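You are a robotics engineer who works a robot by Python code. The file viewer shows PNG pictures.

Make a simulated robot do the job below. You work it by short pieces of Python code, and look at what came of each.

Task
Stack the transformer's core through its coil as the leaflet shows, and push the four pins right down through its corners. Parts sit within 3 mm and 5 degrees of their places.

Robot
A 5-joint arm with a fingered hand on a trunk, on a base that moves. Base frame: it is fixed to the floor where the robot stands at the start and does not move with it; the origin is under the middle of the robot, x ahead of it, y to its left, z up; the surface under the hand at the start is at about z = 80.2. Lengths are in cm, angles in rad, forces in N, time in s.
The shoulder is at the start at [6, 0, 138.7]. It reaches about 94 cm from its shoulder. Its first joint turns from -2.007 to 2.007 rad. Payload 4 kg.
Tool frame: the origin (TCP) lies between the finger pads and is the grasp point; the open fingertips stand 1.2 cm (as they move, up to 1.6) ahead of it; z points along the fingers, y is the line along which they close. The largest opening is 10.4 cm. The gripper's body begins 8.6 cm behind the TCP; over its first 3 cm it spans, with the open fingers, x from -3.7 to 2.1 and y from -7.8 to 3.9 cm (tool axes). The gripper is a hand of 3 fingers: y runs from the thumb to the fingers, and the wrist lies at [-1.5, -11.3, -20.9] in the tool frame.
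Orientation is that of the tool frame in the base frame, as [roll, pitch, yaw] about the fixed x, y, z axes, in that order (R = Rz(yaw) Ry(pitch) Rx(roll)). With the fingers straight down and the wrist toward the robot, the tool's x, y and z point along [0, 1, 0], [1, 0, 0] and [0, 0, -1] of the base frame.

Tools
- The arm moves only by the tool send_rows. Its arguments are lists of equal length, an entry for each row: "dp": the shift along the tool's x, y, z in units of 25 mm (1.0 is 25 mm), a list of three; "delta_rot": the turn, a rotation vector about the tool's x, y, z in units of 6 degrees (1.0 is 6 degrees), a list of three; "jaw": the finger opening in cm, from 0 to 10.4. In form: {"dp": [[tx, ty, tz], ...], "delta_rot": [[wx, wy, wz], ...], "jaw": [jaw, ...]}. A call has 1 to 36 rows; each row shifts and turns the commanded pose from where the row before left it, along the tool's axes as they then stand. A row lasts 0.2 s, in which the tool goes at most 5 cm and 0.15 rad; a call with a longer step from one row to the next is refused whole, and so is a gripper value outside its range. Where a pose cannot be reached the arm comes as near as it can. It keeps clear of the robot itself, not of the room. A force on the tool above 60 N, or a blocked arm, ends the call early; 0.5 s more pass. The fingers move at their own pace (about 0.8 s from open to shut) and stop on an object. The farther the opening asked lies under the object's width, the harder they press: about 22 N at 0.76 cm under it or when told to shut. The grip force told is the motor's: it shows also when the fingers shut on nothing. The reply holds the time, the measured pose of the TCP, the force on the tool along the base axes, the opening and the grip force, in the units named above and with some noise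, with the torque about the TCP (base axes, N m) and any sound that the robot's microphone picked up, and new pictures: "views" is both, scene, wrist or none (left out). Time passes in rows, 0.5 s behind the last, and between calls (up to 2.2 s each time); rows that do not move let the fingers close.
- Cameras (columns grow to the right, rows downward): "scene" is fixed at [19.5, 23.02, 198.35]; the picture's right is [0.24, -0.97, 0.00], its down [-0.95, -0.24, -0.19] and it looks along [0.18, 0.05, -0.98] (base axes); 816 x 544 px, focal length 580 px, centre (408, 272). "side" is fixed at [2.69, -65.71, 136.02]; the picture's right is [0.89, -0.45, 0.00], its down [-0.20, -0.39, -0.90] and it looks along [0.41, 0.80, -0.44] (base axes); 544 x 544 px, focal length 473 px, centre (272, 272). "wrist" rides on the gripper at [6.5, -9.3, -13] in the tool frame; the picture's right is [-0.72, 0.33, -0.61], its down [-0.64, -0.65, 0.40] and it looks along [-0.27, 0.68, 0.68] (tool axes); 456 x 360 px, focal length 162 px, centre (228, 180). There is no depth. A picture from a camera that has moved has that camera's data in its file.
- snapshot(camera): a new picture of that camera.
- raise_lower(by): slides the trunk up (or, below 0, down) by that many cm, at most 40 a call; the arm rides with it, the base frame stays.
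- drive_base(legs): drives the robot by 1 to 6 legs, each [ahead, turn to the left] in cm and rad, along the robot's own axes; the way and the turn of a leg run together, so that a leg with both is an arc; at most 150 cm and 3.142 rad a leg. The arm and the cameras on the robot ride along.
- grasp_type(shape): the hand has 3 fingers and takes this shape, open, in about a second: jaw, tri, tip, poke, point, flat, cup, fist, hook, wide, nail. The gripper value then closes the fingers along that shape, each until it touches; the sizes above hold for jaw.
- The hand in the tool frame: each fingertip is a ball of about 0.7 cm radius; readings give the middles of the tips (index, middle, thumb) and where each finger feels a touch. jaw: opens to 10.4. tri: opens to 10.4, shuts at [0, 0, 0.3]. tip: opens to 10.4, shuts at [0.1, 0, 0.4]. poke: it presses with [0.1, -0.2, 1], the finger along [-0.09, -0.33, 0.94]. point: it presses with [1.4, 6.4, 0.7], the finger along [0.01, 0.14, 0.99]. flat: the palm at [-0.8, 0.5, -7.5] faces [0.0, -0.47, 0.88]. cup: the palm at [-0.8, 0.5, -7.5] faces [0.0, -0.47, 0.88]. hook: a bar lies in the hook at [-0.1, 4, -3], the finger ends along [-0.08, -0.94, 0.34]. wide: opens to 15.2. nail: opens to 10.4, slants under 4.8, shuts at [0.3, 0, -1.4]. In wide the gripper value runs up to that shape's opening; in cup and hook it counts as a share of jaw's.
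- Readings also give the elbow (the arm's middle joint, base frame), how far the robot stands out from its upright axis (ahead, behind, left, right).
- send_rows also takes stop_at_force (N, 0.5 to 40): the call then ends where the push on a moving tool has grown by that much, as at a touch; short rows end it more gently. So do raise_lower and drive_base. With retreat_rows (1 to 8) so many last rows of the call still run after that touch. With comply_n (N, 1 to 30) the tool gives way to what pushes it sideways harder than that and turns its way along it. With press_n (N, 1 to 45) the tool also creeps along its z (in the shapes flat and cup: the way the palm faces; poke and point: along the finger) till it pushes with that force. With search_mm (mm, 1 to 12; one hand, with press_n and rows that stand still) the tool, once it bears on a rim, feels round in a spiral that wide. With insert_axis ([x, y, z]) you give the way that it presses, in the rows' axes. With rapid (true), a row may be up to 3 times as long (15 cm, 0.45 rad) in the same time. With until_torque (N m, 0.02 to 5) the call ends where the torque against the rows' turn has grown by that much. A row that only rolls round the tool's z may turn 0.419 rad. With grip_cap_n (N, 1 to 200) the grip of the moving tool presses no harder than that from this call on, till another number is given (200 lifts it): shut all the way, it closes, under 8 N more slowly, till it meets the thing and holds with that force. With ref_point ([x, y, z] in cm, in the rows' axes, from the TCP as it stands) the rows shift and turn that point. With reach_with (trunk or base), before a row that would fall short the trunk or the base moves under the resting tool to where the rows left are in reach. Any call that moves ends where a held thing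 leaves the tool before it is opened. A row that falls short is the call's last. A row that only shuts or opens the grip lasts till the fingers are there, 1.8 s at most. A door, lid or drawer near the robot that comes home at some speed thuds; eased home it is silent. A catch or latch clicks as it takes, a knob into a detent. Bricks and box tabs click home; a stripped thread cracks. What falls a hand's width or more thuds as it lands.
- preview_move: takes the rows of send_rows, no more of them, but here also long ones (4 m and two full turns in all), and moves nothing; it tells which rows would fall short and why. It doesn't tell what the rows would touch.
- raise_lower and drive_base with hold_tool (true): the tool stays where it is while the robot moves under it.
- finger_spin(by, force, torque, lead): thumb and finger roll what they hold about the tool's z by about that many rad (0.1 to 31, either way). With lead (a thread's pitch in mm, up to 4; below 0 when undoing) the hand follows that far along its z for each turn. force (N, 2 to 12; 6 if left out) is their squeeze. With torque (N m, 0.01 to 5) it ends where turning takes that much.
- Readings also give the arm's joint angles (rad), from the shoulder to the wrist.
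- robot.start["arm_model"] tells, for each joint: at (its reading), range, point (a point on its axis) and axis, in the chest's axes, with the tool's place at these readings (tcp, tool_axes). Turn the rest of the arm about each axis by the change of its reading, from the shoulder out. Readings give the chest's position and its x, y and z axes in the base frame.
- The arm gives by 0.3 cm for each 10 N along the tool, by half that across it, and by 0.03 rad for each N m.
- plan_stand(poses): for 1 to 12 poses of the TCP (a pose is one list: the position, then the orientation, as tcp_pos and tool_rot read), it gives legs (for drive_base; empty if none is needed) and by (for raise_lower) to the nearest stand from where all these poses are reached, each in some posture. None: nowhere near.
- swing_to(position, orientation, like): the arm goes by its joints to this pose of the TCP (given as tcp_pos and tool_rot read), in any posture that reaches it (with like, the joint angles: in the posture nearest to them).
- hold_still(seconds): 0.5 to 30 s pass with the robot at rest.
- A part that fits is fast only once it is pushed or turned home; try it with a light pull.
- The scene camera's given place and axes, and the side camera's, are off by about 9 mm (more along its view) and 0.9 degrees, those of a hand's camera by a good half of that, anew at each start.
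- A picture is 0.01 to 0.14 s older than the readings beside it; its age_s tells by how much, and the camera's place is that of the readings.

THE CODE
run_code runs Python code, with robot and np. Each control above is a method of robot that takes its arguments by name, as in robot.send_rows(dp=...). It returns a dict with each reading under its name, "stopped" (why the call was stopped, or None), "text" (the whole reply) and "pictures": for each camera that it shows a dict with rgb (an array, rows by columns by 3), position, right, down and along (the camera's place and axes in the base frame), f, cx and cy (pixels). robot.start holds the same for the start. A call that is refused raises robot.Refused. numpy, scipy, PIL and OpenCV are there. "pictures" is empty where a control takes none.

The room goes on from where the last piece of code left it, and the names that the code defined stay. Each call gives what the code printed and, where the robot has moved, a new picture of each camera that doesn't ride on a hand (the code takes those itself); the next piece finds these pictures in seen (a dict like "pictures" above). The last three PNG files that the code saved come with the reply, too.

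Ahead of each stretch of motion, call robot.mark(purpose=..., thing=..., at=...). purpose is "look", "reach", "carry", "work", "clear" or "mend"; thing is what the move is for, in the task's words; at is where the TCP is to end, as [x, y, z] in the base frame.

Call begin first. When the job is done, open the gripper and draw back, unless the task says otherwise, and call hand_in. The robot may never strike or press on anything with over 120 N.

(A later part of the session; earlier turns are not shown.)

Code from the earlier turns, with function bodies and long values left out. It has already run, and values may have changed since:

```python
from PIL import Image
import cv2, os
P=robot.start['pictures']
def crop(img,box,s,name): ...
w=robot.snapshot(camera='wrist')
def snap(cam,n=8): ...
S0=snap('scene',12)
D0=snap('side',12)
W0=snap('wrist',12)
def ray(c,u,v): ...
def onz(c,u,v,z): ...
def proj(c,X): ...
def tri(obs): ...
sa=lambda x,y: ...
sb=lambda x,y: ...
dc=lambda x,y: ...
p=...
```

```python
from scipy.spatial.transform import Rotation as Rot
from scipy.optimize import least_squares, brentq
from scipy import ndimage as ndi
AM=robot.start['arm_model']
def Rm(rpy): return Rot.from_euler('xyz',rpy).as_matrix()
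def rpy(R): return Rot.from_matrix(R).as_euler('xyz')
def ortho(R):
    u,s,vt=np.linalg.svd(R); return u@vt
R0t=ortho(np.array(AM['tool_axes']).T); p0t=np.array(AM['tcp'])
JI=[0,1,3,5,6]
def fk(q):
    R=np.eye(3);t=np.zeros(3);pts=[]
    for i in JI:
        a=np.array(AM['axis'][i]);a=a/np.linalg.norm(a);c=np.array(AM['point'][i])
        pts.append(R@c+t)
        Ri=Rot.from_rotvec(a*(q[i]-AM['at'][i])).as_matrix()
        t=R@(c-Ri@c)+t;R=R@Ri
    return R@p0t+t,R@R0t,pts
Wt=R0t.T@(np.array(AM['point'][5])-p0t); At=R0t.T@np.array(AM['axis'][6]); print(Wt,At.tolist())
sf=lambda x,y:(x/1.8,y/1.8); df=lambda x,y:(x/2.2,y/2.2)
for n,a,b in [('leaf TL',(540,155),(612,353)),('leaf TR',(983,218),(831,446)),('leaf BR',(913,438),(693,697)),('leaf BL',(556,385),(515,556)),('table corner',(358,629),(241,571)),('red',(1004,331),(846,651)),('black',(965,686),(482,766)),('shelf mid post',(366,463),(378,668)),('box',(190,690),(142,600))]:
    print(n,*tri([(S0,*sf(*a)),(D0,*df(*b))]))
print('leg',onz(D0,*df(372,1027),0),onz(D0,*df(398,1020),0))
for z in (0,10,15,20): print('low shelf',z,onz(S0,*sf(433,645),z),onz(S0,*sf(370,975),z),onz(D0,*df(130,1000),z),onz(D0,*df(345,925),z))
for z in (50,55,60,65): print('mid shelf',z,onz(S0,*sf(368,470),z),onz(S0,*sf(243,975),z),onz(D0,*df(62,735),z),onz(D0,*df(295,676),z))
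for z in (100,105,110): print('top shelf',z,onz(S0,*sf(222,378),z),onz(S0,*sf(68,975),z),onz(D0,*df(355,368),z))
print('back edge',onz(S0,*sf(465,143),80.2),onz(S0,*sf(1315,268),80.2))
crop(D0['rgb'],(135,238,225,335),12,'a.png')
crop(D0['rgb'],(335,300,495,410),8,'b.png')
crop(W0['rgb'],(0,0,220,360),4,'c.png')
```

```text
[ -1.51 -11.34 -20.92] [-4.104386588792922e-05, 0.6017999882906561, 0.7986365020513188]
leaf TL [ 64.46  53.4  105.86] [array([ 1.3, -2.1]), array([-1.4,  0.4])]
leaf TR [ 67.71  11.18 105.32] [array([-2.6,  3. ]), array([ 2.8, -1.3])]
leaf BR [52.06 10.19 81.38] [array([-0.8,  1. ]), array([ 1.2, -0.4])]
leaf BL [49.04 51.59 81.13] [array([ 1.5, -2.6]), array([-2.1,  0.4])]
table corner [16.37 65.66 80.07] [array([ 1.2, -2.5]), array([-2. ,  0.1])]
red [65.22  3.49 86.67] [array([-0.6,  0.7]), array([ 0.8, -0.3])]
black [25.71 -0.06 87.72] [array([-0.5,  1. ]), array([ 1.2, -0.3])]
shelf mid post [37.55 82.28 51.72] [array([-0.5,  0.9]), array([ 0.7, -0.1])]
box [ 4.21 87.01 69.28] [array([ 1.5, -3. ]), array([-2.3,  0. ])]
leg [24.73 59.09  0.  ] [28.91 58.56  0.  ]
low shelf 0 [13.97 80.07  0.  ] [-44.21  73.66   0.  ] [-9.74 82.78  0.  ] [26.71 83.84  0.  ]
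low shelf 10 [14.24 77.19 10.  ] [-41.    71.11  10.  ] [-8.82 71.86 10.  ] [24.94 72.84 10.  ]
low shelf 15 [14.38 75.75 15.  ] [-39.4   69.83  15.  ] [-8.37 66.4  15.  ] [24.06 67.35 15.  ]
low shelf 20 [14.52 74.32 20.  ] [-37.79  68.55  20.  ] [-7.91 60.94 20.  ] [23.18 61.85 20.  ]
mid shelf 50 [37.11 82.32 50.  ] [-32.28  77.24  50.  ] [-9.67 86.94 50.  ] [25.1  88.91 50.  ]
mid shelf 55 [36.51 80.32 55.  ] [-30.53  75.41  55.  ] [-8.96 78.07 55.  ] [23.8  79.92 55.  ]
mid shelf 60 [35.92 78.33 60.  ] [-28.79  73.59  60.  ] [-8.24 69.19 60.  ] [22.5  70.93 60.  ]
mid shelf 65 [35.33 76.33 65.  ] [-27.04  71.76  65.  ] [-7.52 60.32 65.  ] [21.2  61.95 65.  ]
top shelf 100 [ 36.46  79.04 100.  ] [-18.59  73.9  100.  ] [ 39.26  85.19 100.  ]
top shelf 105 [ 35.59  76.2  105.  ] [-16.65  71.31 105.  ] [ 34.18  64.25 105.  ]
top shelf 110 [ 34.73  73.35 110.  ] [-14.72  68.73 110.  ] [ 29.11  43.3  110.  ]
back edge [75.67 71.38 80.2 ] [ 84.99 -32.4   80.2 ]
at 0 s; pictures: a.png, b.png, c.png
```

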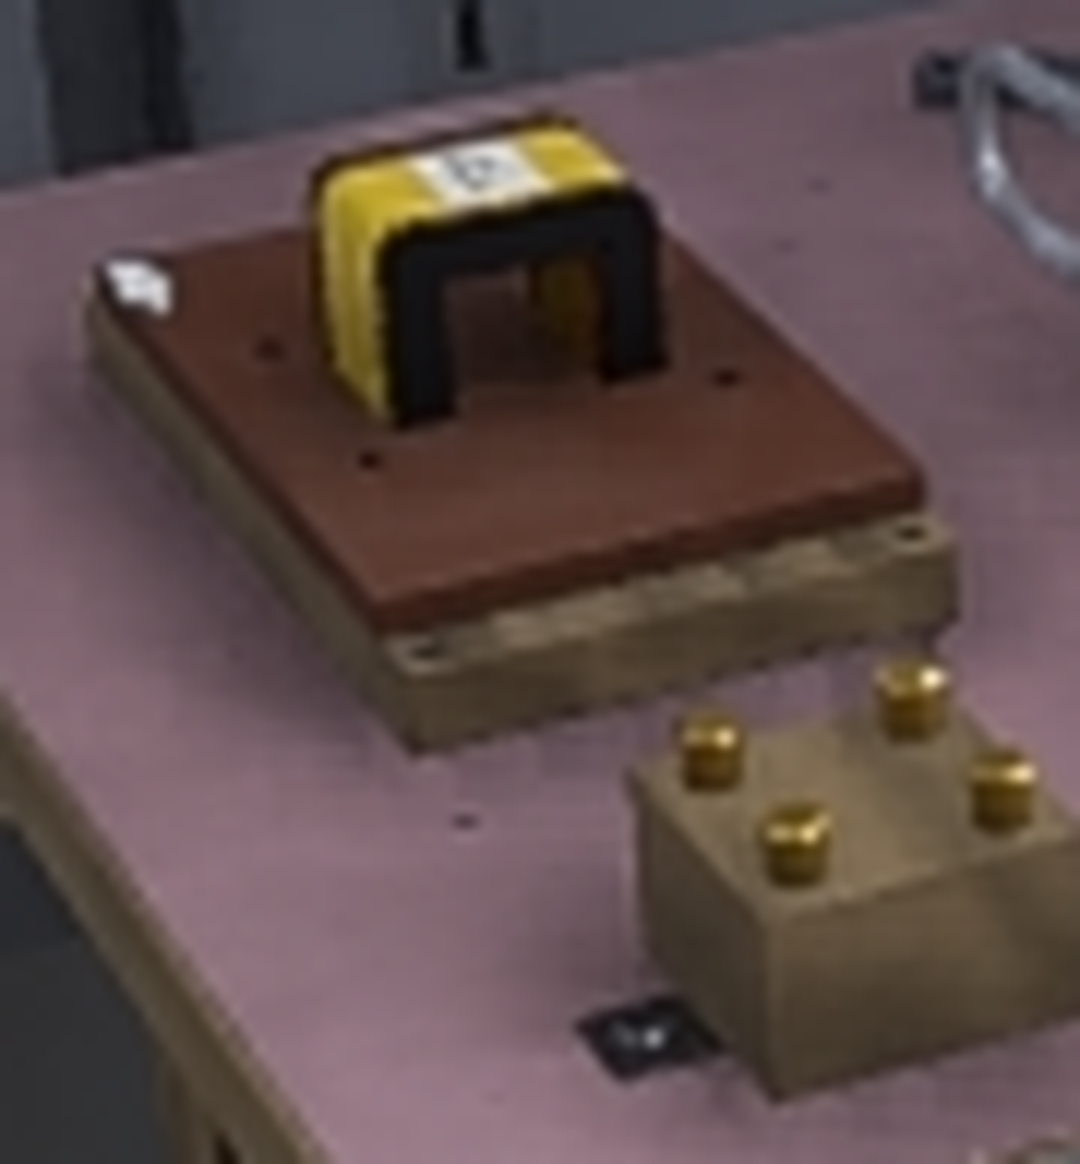

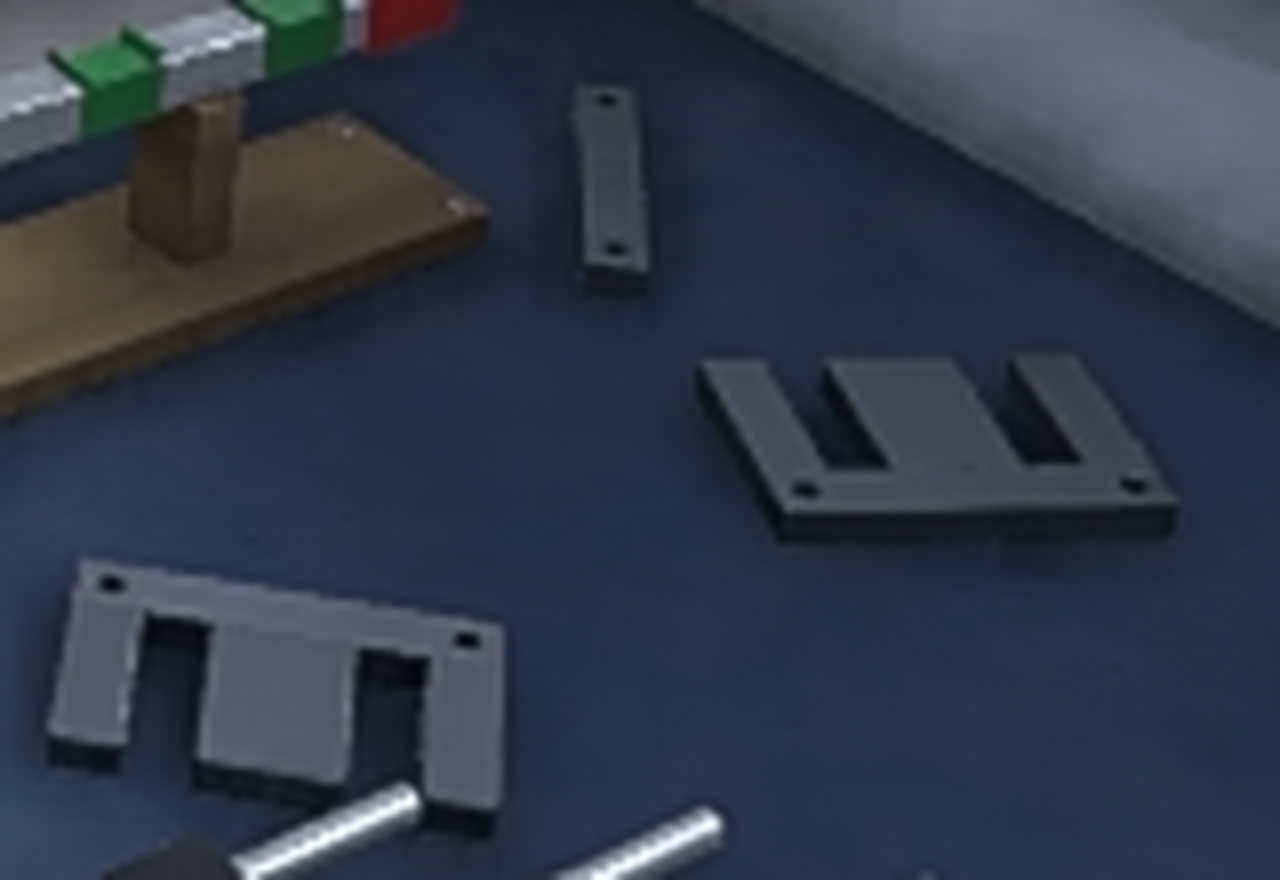

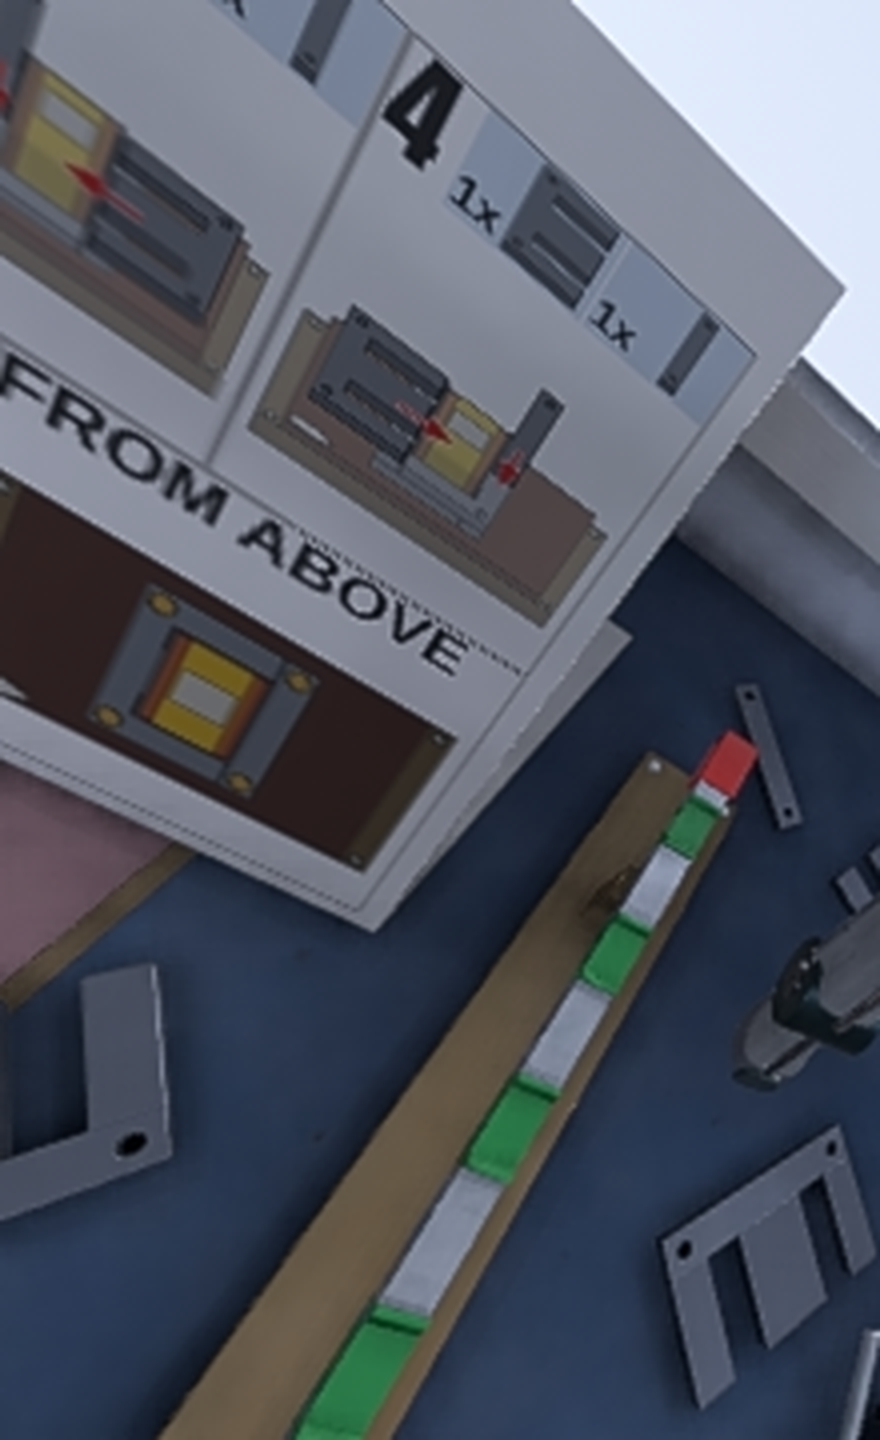

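```python
def camR(c): return ortho(np.array([c['right'],c['down'],c['along']]).T)
def corr(c,k):
    R=camR(c); d=dict(c); R2=R@Rot.from_rotvec(np.radians(k[3:6])).as_matrix()
    d['position']=np.array(c['position'])+R@np.array(k[:3]); d['right'],d['down'],d['along']=R2.T; return d
def Rz(d):
    a=np.radians(d);return np.array([[np.cos(a),-np.sin(a),0],[np.sin(a),np.cos(a),0],[0,0,1]])
# part frame: x along the 9.6 length, y along the legs; origin mid between the two holes, z=0 the top face
def Epoly(g=0.0):
    return np.array([(-4.8,-.8),(4.8,-.8),(4.8,5.6),(3.2,5.6),(3.2,.8),(1.6,.8),(1.6,5.6),(-1.6,5.6),(-1.6,.8),(-3.2,.8),(-3.2,5.6),(-4.8,5.6)])
Ipoly=np.array([(-4.8,-.8),(4.8,-.8),(4.8,.8),(-4.8,.8)])
def blob(img,u,v,r=2.5,dark=True,th=0.45):
    g=img.astype(float).mean(2); 
    for it in range(3):
        xs=np.arange(-r,r+.01,.25);X,Y=np.meshgrid(xs,xs);m=X**2+Y**2<=r*r
        I=ndi.map_coordinates(g,[v+Y-.5,u+X-.5],order=3,mode='nearest') if False else cv2.remap(g.astype(np.float32),(u+X-.5).astype(np.float32),(v+Y-.5).astype(np.float32),cv2.INTER_CUBIC)
        if not dark:I=-I
        bg=np.percentile(I[m],75);lo=I[m].min();w=np.clip(bg-I-th*(bg-lo),0,None)*m
        lab,n=ndi.label(w>0); cen=np.unravel_index(np.argmax(w*np.exp(-(X**2+Y**2)/(r*r))),w.shape); w=w*(lab==lab[cen])
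        u+=(w*X).sum()/w.sum();v+=(w*Y).sum()/w.sum()
    return u,v
db=lambda x,y:(335+x/8,300+y/8); da=lambda x,y:(135+x/12,238+y/12); wc=lambda x,y:(x/4,y/4); dd=lambda x,y:(230+x/5,290+y/5)
VIEWS={'S0':('scene',S0),'D0':('side',D0),'W0':('wrist',W0)}
OBS=[]  # view, feature, u, v
def addb(view,feat,uv,r=2.5,**k):
    u,v=blob(VIEWS[view][1]['rgb'],*uv,r=r,**k); OBS.append((view,feat,u,v)); 
    if np.hypot(u-uv[0],v-uv[1])>0.8: print('moved',view,feat,u-uv[0],v-uv[1])
for f,uv in [(('E1',-4,0),sb(162,735)),(('E1',4,0),sb(302,631)),(('I2',-4,0),sb(677,206)),(('I2',4,0),sb(566,78)),(('I3',-4,0),sb(767,1024)),(('I3',4,0),sb(762,843)),(('E2',4,0),sb(727,652)),(('E3',4,0),sb(976,187)),(('I1',-4,0),sf(463,381)),(('I1',4,0),sf(515,326)),
  (('F',-4,3.2),sa(325,638)),(('F',-4,-3.2),sa(516,667)),(('F',4,-3.2),sa(560,431)),(('F',4,3.2),sa(372,401))]: addb('S0',f,uv)
for f,uv in [(('E1',-4,0),dc(899,682)),(('I2',-4,0),db(615,247)),(('I2',4,0),db(607,100)),(('I3',-4,0),dd(267,626)),(('I3',4,0),dd(447,526)),(('E2',4,0),db(111,582)),(('E2',-4,0),db(467,639)),(('E3',4,0),db(1133,485)),(('E3',-4,0),db(805,489)),
  (('F',-4,3.2),da(270,350)),(('F',-4,-3.2),da(371,459)),(('F',4,-3.2),da(727,376))]: addb('D0',f,uv,r=2)
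for f,uv,r in [(('E1',4,0),wc(131,1143),6),(('I2',-4,0),wc(787,812),2),(('I2',4,0),wc(748,695),2),(('E2',4,0),wc(684,1251),3.5),(('E2',-4,0),wc(831,1148),3)]: addb('W0',f,uv,r=r)
for o in OBS: print(o[0],o[1],round(o[2],2),round(o[3],2))
# fingertips in the side picture
Tt=np.array(robot.start['tcp_pos']);Rt=Rm(robot.start['tool_rot'])
ft=Tt+np.array(robot.start['fingertips'])@Rt.T
def draw(c,box,s,name,lines=(),pts=(),gain=1.0):
    im=Image.fromarray(np.clip(c['rgb'].astype(float)*gain,0,255).astype(np.uint8)).crop(box); im=np.array(im.resize((int(im.width*s),int(im.height*s)),Image.BICUBIC))
    for L in lines:
        uv=(proj(c,L)-box[:2])*s-.5
        if np.abs(uv).max()<1e4: cv2.polylines(im,[np.round(uv*16).astype(np.int32)],False,(0,255,0),1,cv2.LINE_AA,4)
    for p in pts:
        uv=(proj(c,p)[0]-box[:2])*s-.5; cv2.drawMarker(im,(int(round(uv[0])),int(round(uv[1]))),(255,0,0),cv2.MARKER_CROSS,9,1)
    if name: Image.fromarray(im).save(name)
    return im
def ball(c,p,r=0.7):
    d=p-np.array(c['position']);d/=np.linalg.norm(d);a=np.cross(d,[0.1,0.2,1]);a/=np.linalg.norm(a);b=np.cross(d,a);t=np.linspace(0,2*np.pi,30)[:,None]
    return p+r*(np.cos(t)*a+np.sin(t)*b)
draw(D0,(325,190,420,265),12,'a.png',[ball(D0,p) for p in ft],ft)
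draw(W0,(165,135,295,285),7,'b.png',[ball(W0,p) for p in ft],ft,1.4)
draw(S0,(565,145,635,250),9,'c.png',[ball(S0,p) for p in ft],ft)
```

```text
moved S0 ('I1', -4, 0) 0.9232466430907493 -0.9800731280736841
moved S0 ('I1', 4, 0) -1.9989480221234999 1.8048738500770298
S0 ('E1', -4, 0) 466.18 303.46
S0 ('E1', 4, 0) 497.37 280.43
S0 ('I2', -4, 0) 580.43 186.02
S0 ('I2', 4, 0) 555.86 157.36
S0 ('I3', -4, 0) 600.46 367.62
S0 ('I3', 4, 0) 599.38 327.45
S0 ('E2', 4, 0) 591.72 285.06
S0 ('E3', 4, 0) 647.13 181.83
S0 ('I1', -4, 0) 258.15 210.69
S0 ('I1', 4, 0) 284.11 182.92
S0 ('F', -4, 3.2) 294.4 321.56
S0 ('F', -4, -3.2) 326.12 326.35
S0 ('F', 4, -3.2) 333.5 287.0
S0 ('F', 4, 3.2) 302.01 282.01
D0 ('E1', -4, 0) 248.64 322.55
D0 ('I2', -4, 0) 411.99 331.22
D0 ('I2', 4, 0) 410.88 312.56
D0 ('I3', -4, 0) 283.49 415.34
D0 ('I3', 4, 0) 319.56 395.49
D0 ('E2', 4, 0) 348.97 373.04
D0 ('E2', -4, 0) 393.41 380.08
D0 ('E3', 4, 0) 476.78 360.76
D0 ('E3', -4, 0) 435.76 361.29
D0 ('F', -4, 3.2) 157.57 267.16
D0 ('F', -4, -3.2) 165.81 276.39
D0 ('F', 4, -3.2) 195.56 269.48
W0 ('E1', 4, 0) 33.17 286.1
W0 ('I2', -4, 0) 197.03 203.15
W0 ('I2', 4, 0) 187.43 174.03
W0 ('E2', 4, 0) 171.17 312.53
W0 ('E2', -4, 0) 207.87 287.19
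at 0 s; pictures: a.png, b.png, c.png
```

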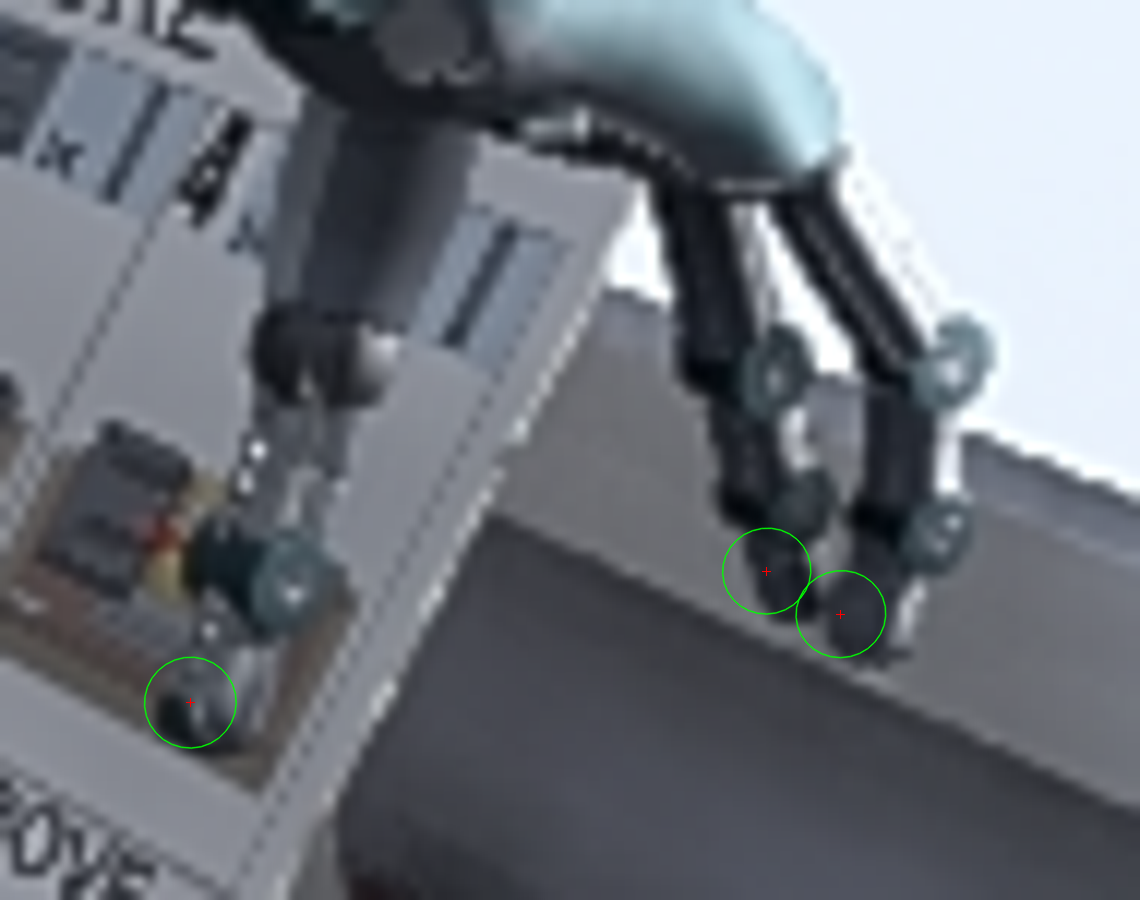

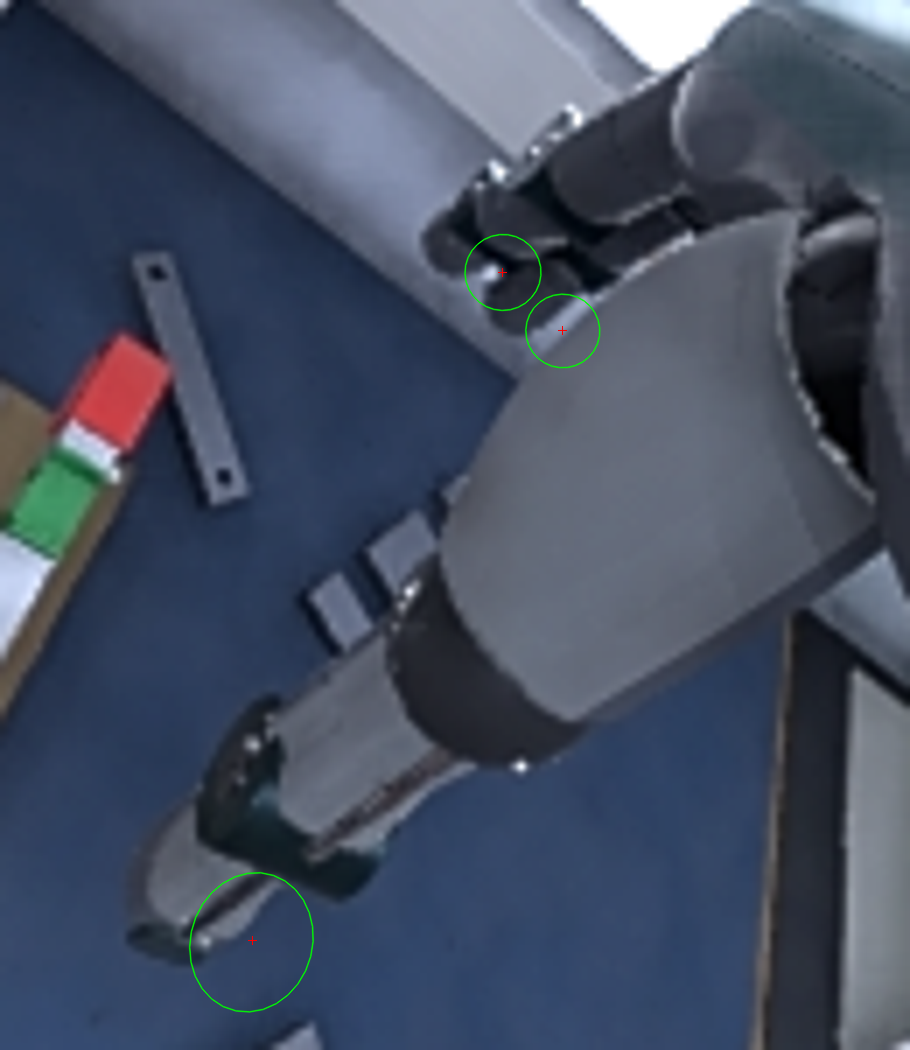

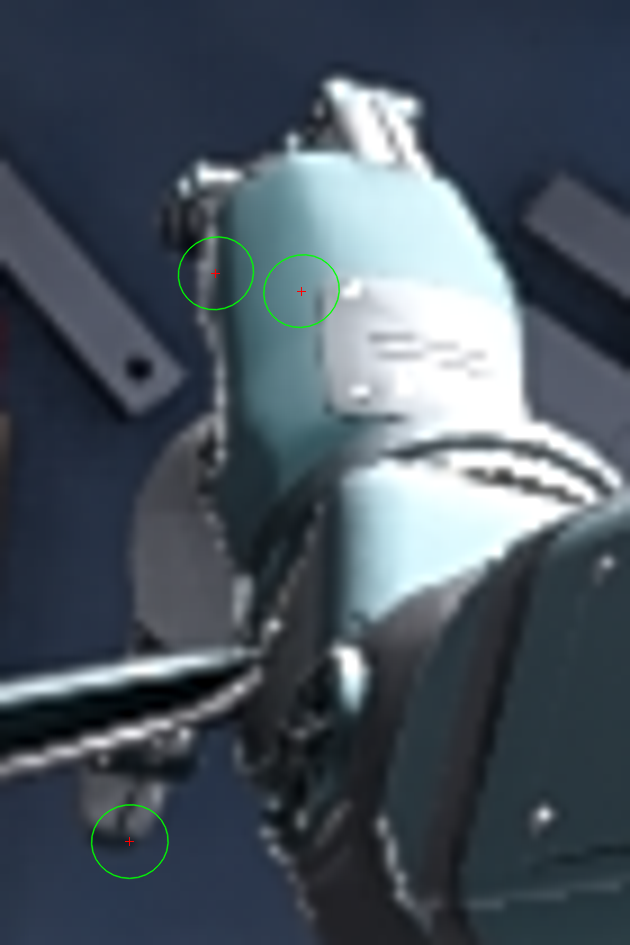

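```python
OBS=[o for o in OBS if o[1][0]!='I1']
addb('S0',('I1',-4,0),(258.2,210.7),r=2); addb('S0',('I1',4,0),(286,182.5),r=2)
FIX=[('W0',ft[2],191.4,262.9,2),('W0',ft[0],230,169.3,1.2),('W0',ft[1],239.3,177.6,1.2),
     ('D0',ft[2],325+203/12,190+705/12,.8),('D0',ft[0],325+785/12,190+575/12,.8),('D0',ft[1],325+862/12,190+618/12,.8),('S0',ft[2],565+118/9,145+812/9,1.2)]
PAR={'scene':np.zeros(6),'side':np.zeros(6),'wrist':np.zeros(6),
 'E1':np.array([41.2,13,-39.4]),'E2':np.array([49,-11,139.]),'E3':np.array([70,-15,-23.]),'I1':np.array([51,60,-30.]),'I2':np.array([71,.8,52.]),'I3':np.array([36,-12.6,12.]),
 'F':np.array([30.5,45,5.2]),'zt':np.array([81.1]),'zF':np.array([83.])}
for o in OBS:
    pass
OBS=[(v,(f[0],-f[1],f[2]) if f[0]=='E2' else f,a,b) for v,f,a,b in OBS]
def fpos(f,P):
    p=P[f[0]]; z=P['zF'][0] if f[0]=='F' else P['zt'][0]
    return np.array([p[0],p[1],z])+Rz(p[2])@np.array([f[1],f[2],f[3] if len(f)>3 else 0])
def pack(P,keys): return np.concatenate([P[k] for k in keys])
def unpack(x,P,keys):
    Q=dict(P);i=0
    for k in keys: Q[k]=x[i:i+len(P[k])];i+=len(P[k])
    return Q
def cam(v,P=None):
    P=P or PAR; return corr(VIEWS[v][1],P[VIEWS[v][0]])
def res(x,keys):
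    P=unpack(x,PAR,keys);C={v:cam(v,P) for v in VIEWS};r=[]
    for v,f,a,b in OBS: r+=list((proj(C[v],fpos(f,P))[0]-[a,b])/.2)
    for v,X,a,b,s in FIX: r+=list((proj(C[v],X)[0]-[a,b])/s)
    for k,s in (('scene',1),('side',1),('wrist',.6)): r+=list(P[k]/(s*np.array([.55,.55,.9,.55,.55,.55])))
    r.append((P['zt'][0]-81.1)/.2)
    return np.array(r)
# E2's legs point to heading -131, so its +x is heading 139
print([o for o in OBS if o[1][0]=='E2'])
PAR['E2'][2]=139
OBS=[(v,(f[0],-f[1],f[2]) if f[0]=='E2' else f,a,b) for v,f,a,b in OBS]
keys=list(PAR); s=least_squares(res,pack(PAR,keys),args=(keys,),loss='soft_l1'); PAR=unpack(s.x,PAR,keys)
for k in PAR: print(k,PAR[k])
print(s.fun.round(1))
def partlines(poly,p,z,t=0.9):
    W=np.array([p[0],p[1],z])+np.c_[poly,np.zeros(len(poly))]@Rz(p[2]).T; W=np.vstack([W,W[:1]])
    return [W,W-[0,0,t]]
L=sum([partlines(Epoly() if k[0]=='E' else Ipoly,PAR[k],PAR['zt'][0]) for k in ['E1','E2','E3','I1','I2','I3']],[])
draw(cam('D0'),(265,300,495,430),6,'a.png',L,gain=1.5)
draw(cam('S0'),(435,240,655,385),6,'b.png',L,gain=1.3)
draw(cam('S0'),(235,165,335,235),8,'c.png',L,gain=1.3)
```

```text
moved S0 ('I1', 4, 0) -1.888495639420455 0.41446308869828385
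[('S0', ('E2', -4, 0), np.float64(591.7242947180246), np.float64(285.05531056648437)), ('D0', ('E2', -4, 0), np.float64(348.9706591072219), np.float64(373.0376301704481)), ('D0', ('E2', 4, 0), np.float64(393.4065920408073), np.float64(380.08130770243264)), ('W0', ('E2', -4, 0), np.float64(171.17157562926968), np.float64(312.5286169911847)), ('W0', ('E2', 4, 0), np.float64(207.87253868588542), np.float64(287.1939773056638))]
scene [ 0.15 -0.1   0.84 -0.17  0.19  0.82]
side [ 0.17  0.5   0.18  0.23 -0.19 -0.68]
wrist [ 0.82  0.35 -0.33 -0.4  -0.11  0.21]
E1 [ 40.83  12.41 -40.46]
E2 [ 50.4  -11.68 139.33]
E3 [ 68.16 -14.97 -24.4 ]
I1 [ 50.39  59.57 -27.08]
I2 [70.2   0.01 50.55]
I3 [ 35.28 -12.83  11.35]
F [30.38 44.58  4.42]
zt [80.98]
zF [82.91]
[ 0.1 -0.1  0.3  0.  -0.5 -0.1  0.1  0.1 -0.1  0.5 -0.2 -0.3  0.2 -0.2  0.1  0.1 -0.1 -0.6  0.5  0.5 -0.3 -0.3 -0.1  0.3  0.1 -0.   0.3 -0.2 -0.  -0.2  0.2
 -0.2  0.   0.3 -0.2 -0.1 -0.3  0.5 -0.1 -0.1  0.1 -0.  -0.3 -0.8 -0.   0.1  0.2  0.7 -0.2 -0.1  0.1  0.4  0.   0.   0.1  0.   0.  -0.3 -0.1  0.1  0.1 -0.2
  0.5 -0.7  0.6  0.8  0.   0.7  0.1 -0.3 -0.1  0.4 -0.4  0.5 -0.6 -0.4  0.3 -0.2  0.9 -0.3  0.4  1.5  0.3  0.9  0.2  0.4 -0.3 -1.2  2.5  1.1 -0.6 -1.2 -0.3
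  0.6 -0.6]
at 0 s; pictures: a.png, b.png, c.png
```

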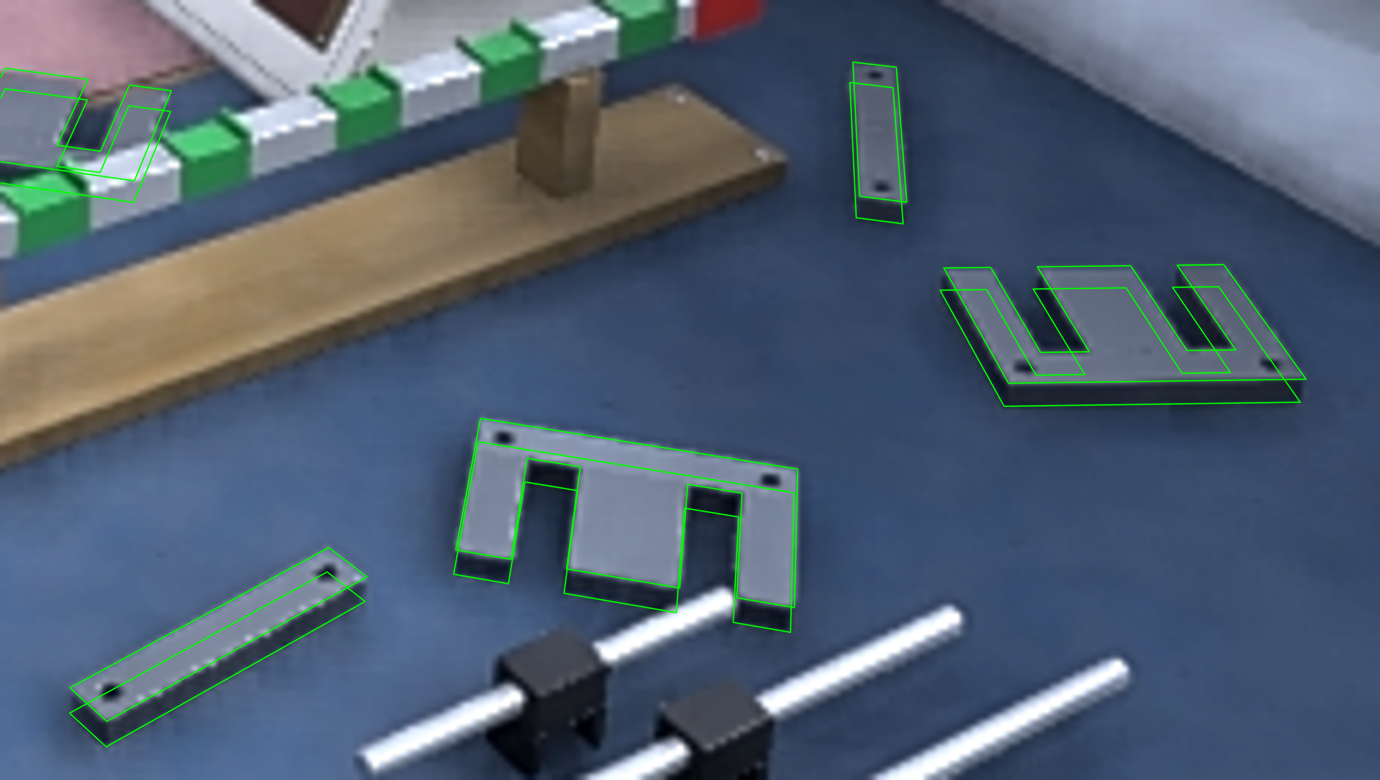

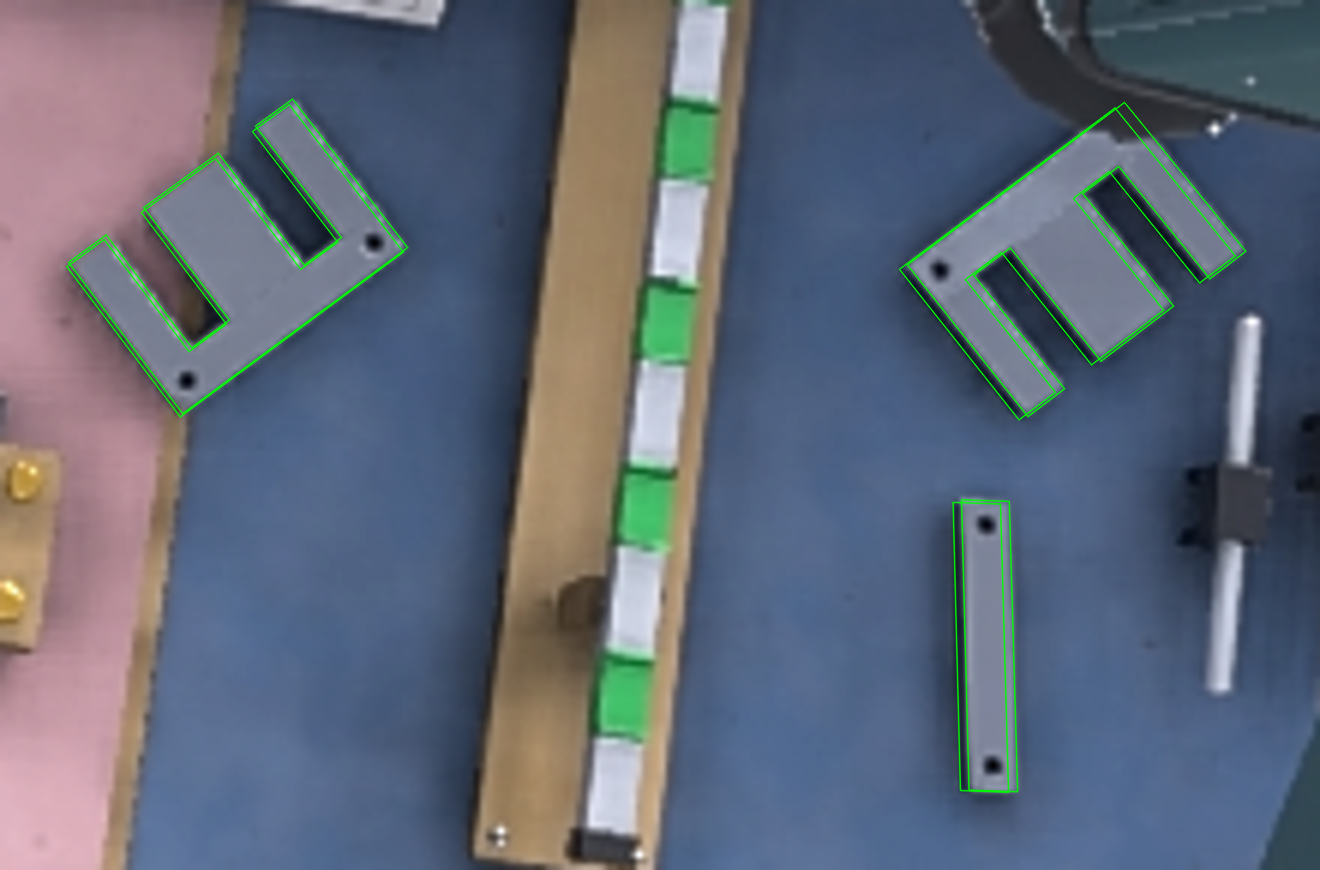

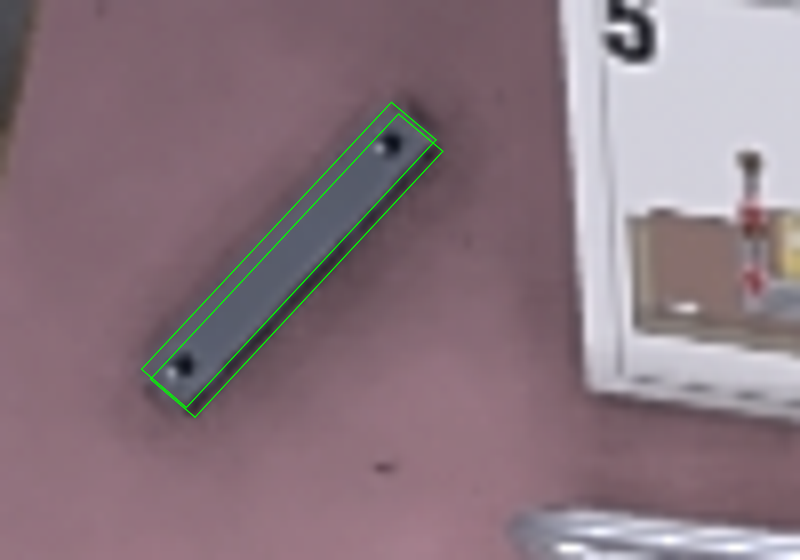

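```python
def Rtool(h,b=0,g=0):
    a=np.radians(h);R=np.array([[-np.sin(a),np.cos(a),0],[np.cos(a),np.sin(a),0],[0,0,-1]]).T
    return R@Rot.from_euler('x',g,degrees=True).as_matrix()@Rot.from_euler('y',b,degrees=True).as_matrix()
def hbg(R):
    y=R[:,1];h=np.degrees(np.arctan2(y[1],y[0]));g=np.degrees(np.arcsin(-y[2]))
    M=Rtool(h,0,g).T@R;return np.array([h,np.degrees(np.arctan2(M[0,2],M[0,0])),g])
print(hbg(Rtool(20,5,2)),Rtool(0,0,2)[:,1],Rtool(0,5,0)[:,2])
ST={'r':robot.start}
def shoulder(r=None):
    r=r or ST['r'];return np.array(r['chest position'])+np.array(r['chest axes']).T@np.array([5.99,-0.01,0])
def con(p,R,S):
    w=(p+R@Wt-S)[:2];a=(R@At)[:2];return (w[0]*a[1]-w[1]*a[0])/np.linalg.norm(w)
def solve_h(p,b,g,S,h0): return least_squares(lambda x:con(p,Rtool(x[0],b,g),S),[h0]).x[0]
def solve_b(p,h,g,S): return least_squares(lambda x:con(p,Rtool(h,x[0],g),S),[0.]).x[0]
def standline(p,R):
    w=p+R@Wt;a=(R@At)[:2];return w,a/np.linalg.norm(a)
def partpt(k,x,y,z=0): return fpos((k,x,y,z),PAR)
for b in (0,3,4,6):
    w,a=standline(partpt('E2',0,2.1),Rtool(PAR['E2'][2]-180,b)); S1=w[:2]-63*a
    w2,a2=standline(partpt('F',0,1.1+.5),Rtool(PAR['F'][2],b))
    d=np.array([np.cos(np.radians(70)),np.sin(np.radians(70))]);s=np.linalg.solve(np.c_[d,a2],w2[:2]-S1)
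    print(b,'E2 stand',S1,np.degrees(np.arctan2(a[1],a[0])),'F stand',S1+s[0]*d,s)
R=Rtool(PAR['E2'][2]-180,3);p=partpt('E2',0,2.1,.3)
print(robot.plan_stand(poses=[list(p)+list(rpy(R))]))
```

```text
[20.  5.  2.] [ 1.    0.   -0.03] [ 0.    0.09 -1.  ]
0 E2 stand [-8.33 34.04] -40.67256124959018 F stand [-5.47 41.91] [ 8.37 24.61]
3 E2 stand [-11.78  29.8 ] -36.69949744939546 F stand [-8.57 38.62] [ 9.39 28.01]
4 E2 stand [-12.87  28.36] -35.38358483311304 F stand [-9.56 37.43] [ 9.66 29.15]
6 E2 stand [-14.94  25.43] -32.77493278095309 F stand [-11.49  34.92] [10.1  31.44]
{'stopped': None, 'text': 'legs: [[0.0, -1.571], [-15.0, 0.0], [0.0, 1.833]]\nby: 0.0', 'legs': [[0.0, -1.571], [-15.0, 0.0], [0.0, 1.833]], 'by': 0.0, 'pictures': {}}
at 0 s; pictures: scene, side
```

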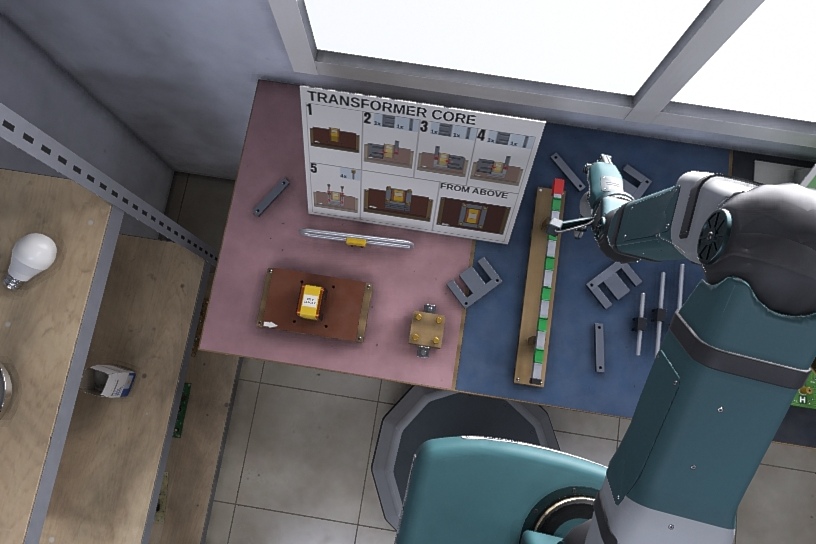

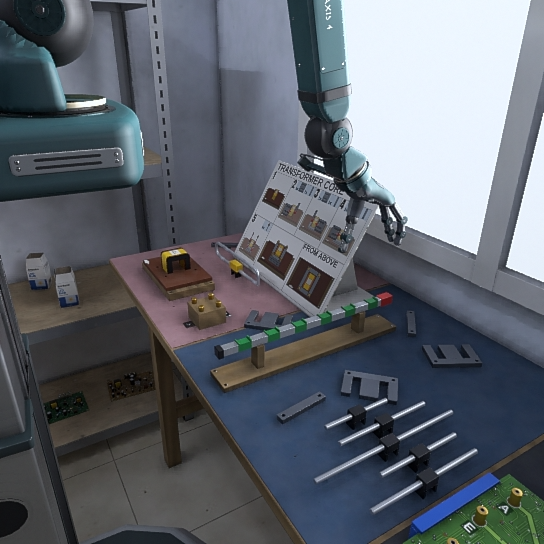

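```python
LOG=[]
def show(r,full=False):
    ST['r']=r;LOG.append({k:v for k,v in r.items() if k!='pictures'})
    if full: print(r['text'])
    else:
        print('stop:',r['stopped'],'| t',r['time'],'tcp',r['tcp_pos'],'hbg',hbg(Rm(r['tool_rot'])),'F',r['wrist_force'],'T',r['wrist_torque'],'open',r['opening'],'grip',r['grasp_force'])
        print('   q',r['joint angles'],'base',r['robot x, y, heading'],'S',shoulder(r),'tips',r['fingertips'],{k:v for k,v in r.items() if k not in robot.start})
    return r
robot.mark(purpose='reach',thing='first E plate of the core',at=[49.0,-13.3,81.4])
r=show(robot.drive_base(legs=[[-16.4,0],[0,np.radians(100)]],hold_tool=True),True)
print({k:(v['position'],v['along']) for k,v in r['pictures'].items()})
```

```text
time: 6.5
tcp_pos: [56.43, 0.59, 102.11]
tool_rot: [-3.139, 0.018, 1.557]
wrist_force: [0.1, -0.2, -0.1]
wrist_torque: [-0.03, -0.01, 0.0]
opening: 10.36
grasp_force: 0.0
shape: jaw
fingertips: [[0.64, 5.77, 0.24], [-1.08, 5.9, 0.41], [0.03, -5.89, 0.16]]
joint angles: [0.297, 1.129, 0.0, 1.401, 0.0, -0.035, -0.028]
elbow: [21.83, 0.5, 149.89]
trunk travel left (down, up): [-90.0, 9.0]
robot x, y, heading: [-16.42, 0.37, 0.259]
stands out: [77.7, 28.6, 32.6, 32.6]
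chest position: [-16.34, -0.02, 138.65]
chest axes: [[0.9661, 0.258, 0.0], [-0.258, 0.9661, 0.0], [0.0, 0.0, 1.0]]
cut short: leg 2
{'scene': (array([ 19.5 ,  23.02, 198.35]), array([ 0.18,  0.05, -0.98]))}
at 7 s; pictures: scene, side
```

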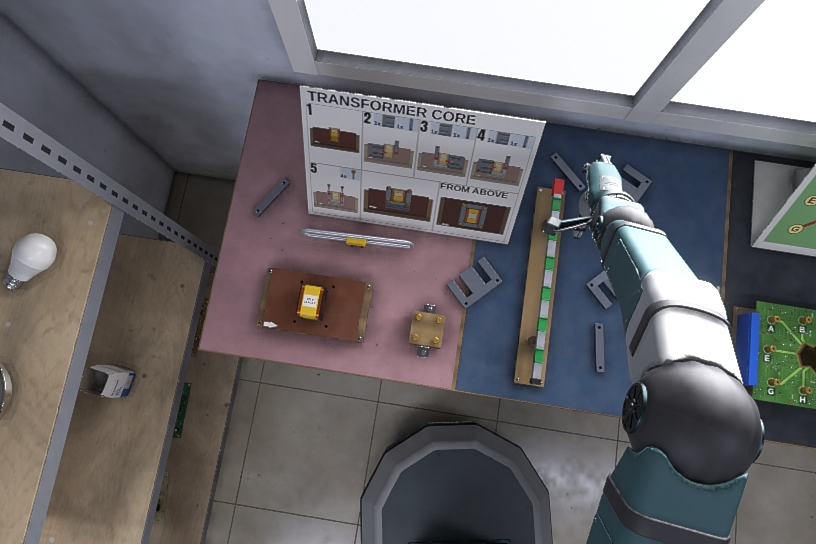

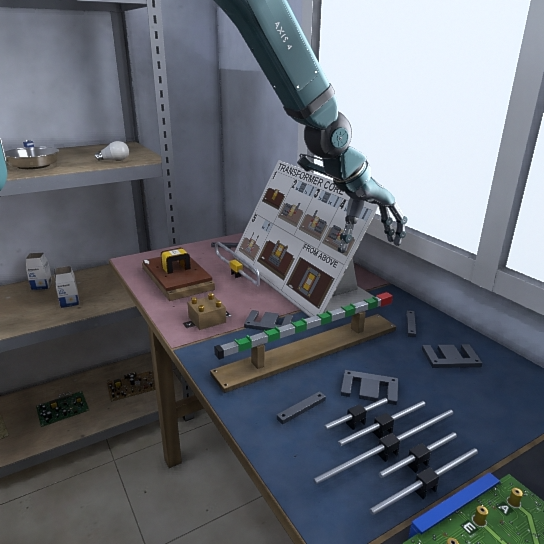

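```python
def pose(r=None):
    r=r or ST['r'];return np.array(r['tcp_pos'],float),Rm(r['tool_rot'])
def mkrows(poses,jaw,start=None):
    p,R=start or pose();dp=[];dr=[]
    for q,Q in poses:
        dp.append((R.T@(q-p)/2.5).tolist());dr.append((np.degrees(Rot.from_matrix(R.T@Q).as_rotvec())/6).tolist());p,R=q,Q
    j=list(np.broadcast_to(jaw,(len(poses),)).astype(float))
    return dict(dp=dp,delta_rot=dr,jaw=j)
def ease(n):
    t=np.arange(1,n+1)/n;return 0.35*t+0.65*(t*t*(3-2*t))
def path(pts,b=None,g=None,step=3.0,start=None,n=None,rnd=0.0):
    # feasible poses along a rounded polyline; lean b and tilt g blend to the given values, heading follows the arm
    p0,R0=start or pose();h0,b0,g0=hbg(R0);b=b0 if b is None else b;g=g0 if g is None else g
    P=np.array([p0]+[np.array(q,float) for q in pts]);d=np.r_[0,np.cumsum(np.linalg.norm(np.diff(P,axis=0),axis=1))]
    s=np.linspace(0,d[-1],400);Q=np.stack([np.interp(s,d,P[:,i]) for i in range(3)],1)
    if rnd>0 and len(P)>2:
        k=int(min(190,rnd/d[-1]*400))
        if k>0:
            E=np.vstack([2*Q[0]-Q[k:0:-1],Q,2*Q[-1]-Q[-2:-k-2:-1]]);w=np.hanning(2*k+3)[1:-1];w/=w.sum()
            Q=np.stack([np.convolve(E[:,i],w,'valid') for i in range(3)],1)
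    n=n or max(2,int(np.ceil(max(d[-1]/step,abs(b-b0)/4,abs(g-g0)/4))));S=shoulder();out=[];h=h0
    for t in ease(n):
        q=np.array([np.interp(t*399,np.arange(400),Q[:,i]) for i in range(3)]);bb=b0+(b-b0)*t;gg=g0+(g-g0)*t
        h=solve_h(q,bb,gg,S,h);out.append((q,Rtool(h,bb,gg)))
    return out
def go(poses,jaw,start=None,**k):
    r=show(robot.send_rows(**mkrows(poses,jaw,start),**k));p,R=pose(r);q,Q=poses[-1]
    print('   err pos',p-q,'rot(deg)',np.degrees(Rot.from_matrix(R@Q.T).as_rotvec()),'con',round(con(p,R,shoulder()),4));return r
def wview(name,n=6):
    c=snap('wrist',n);c['pose']=pose();VIEWS[name]=('wrist',c);return c
wview('W1')
ps=path([[51,-17.5,99.5]],b=3.5,g=0.5)
print(robot.preview_move(**mkrows(ps,10.4))['text'])
r=go(ps,10.4)
wview('W2')
def base():
    r=ST['r'];c=r['chest position'];a=r['chest axes'][0];return np.array([c[0],c[1],np.degrees(np.arctan2(a[1],a[0]))])
def simlegs(legs,B=None):
    x,y,h=B if B is not None else base();h=np.radians(h)
    for a,t in legs:
        c=a*(np.sinc(t/2/np.pi));x+=c*np.cos(h+t/2);y+=c*np.sin(h+t/2);h+=t
    return np.array([x,y,np.degrees(h)])
B=base();p,R=pose();w=p+R@Wt-shoulder();az=np.degrees(np.arctan2(w[1],w[0]));print(B,az)
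rel=np.radians(np.linspace(B[2]-az,106,4));legs=[[-6*np.log(np.sin(b)/np.sin(a)),b-a] for a,b in zip(rel[:-1],rel[1:])]
print(legs,simlegs(legs))
crop(VIEWS['W2'][1]['rgb'],(0,0,456,360),2.5,'a.png')
```

```text
every row is in reach
fingertips at the last pose, as now bent (base frame): [[56.6, -19.3, 99.0], [56.0, -20.9, 98.8], [45.6, -15.2, 99.1]]
stop: None | t 8.5 tcp [51.08, -17.46, 99.34] hbg [-23.57   3.44   0.43] F [0.3, 0.0, -0.1] T [0.02, -0.01, 0.02] open 10.36 grip 0.0
   q [0.59, 1.145, 0.0, 1.487, 0.0, -0.129, 0.101] base [-16.42, 0.37, 0.257] S [-10.54   1.52 138.65] tips [[0.64, 5.77, 0.24], [-1.08, 5.9, 0.41], [0.03, -5.89, 0.16]] {"joints allow a turn about the tool's z of": [0.0, 0.0]}
   err pos [ 0.08  0.04 -0.16] rot(deg) [-0.08 -0.04 -0.06] con -0.0026
[-16.33  -0.01  14.92] -18.7276144008287
[[np.float64(-2.5381239833677234), np.float64(0.42092066722375054)], [np.float64(-0.9438744461279056), np.float64(0.42092066722375066)], [np.float64(0.17663960602613177), np.float64(0.42092066722375043)]] [-19.12  -1.71  87.27]
at 9 s; pictures: scene, side, a.png
```

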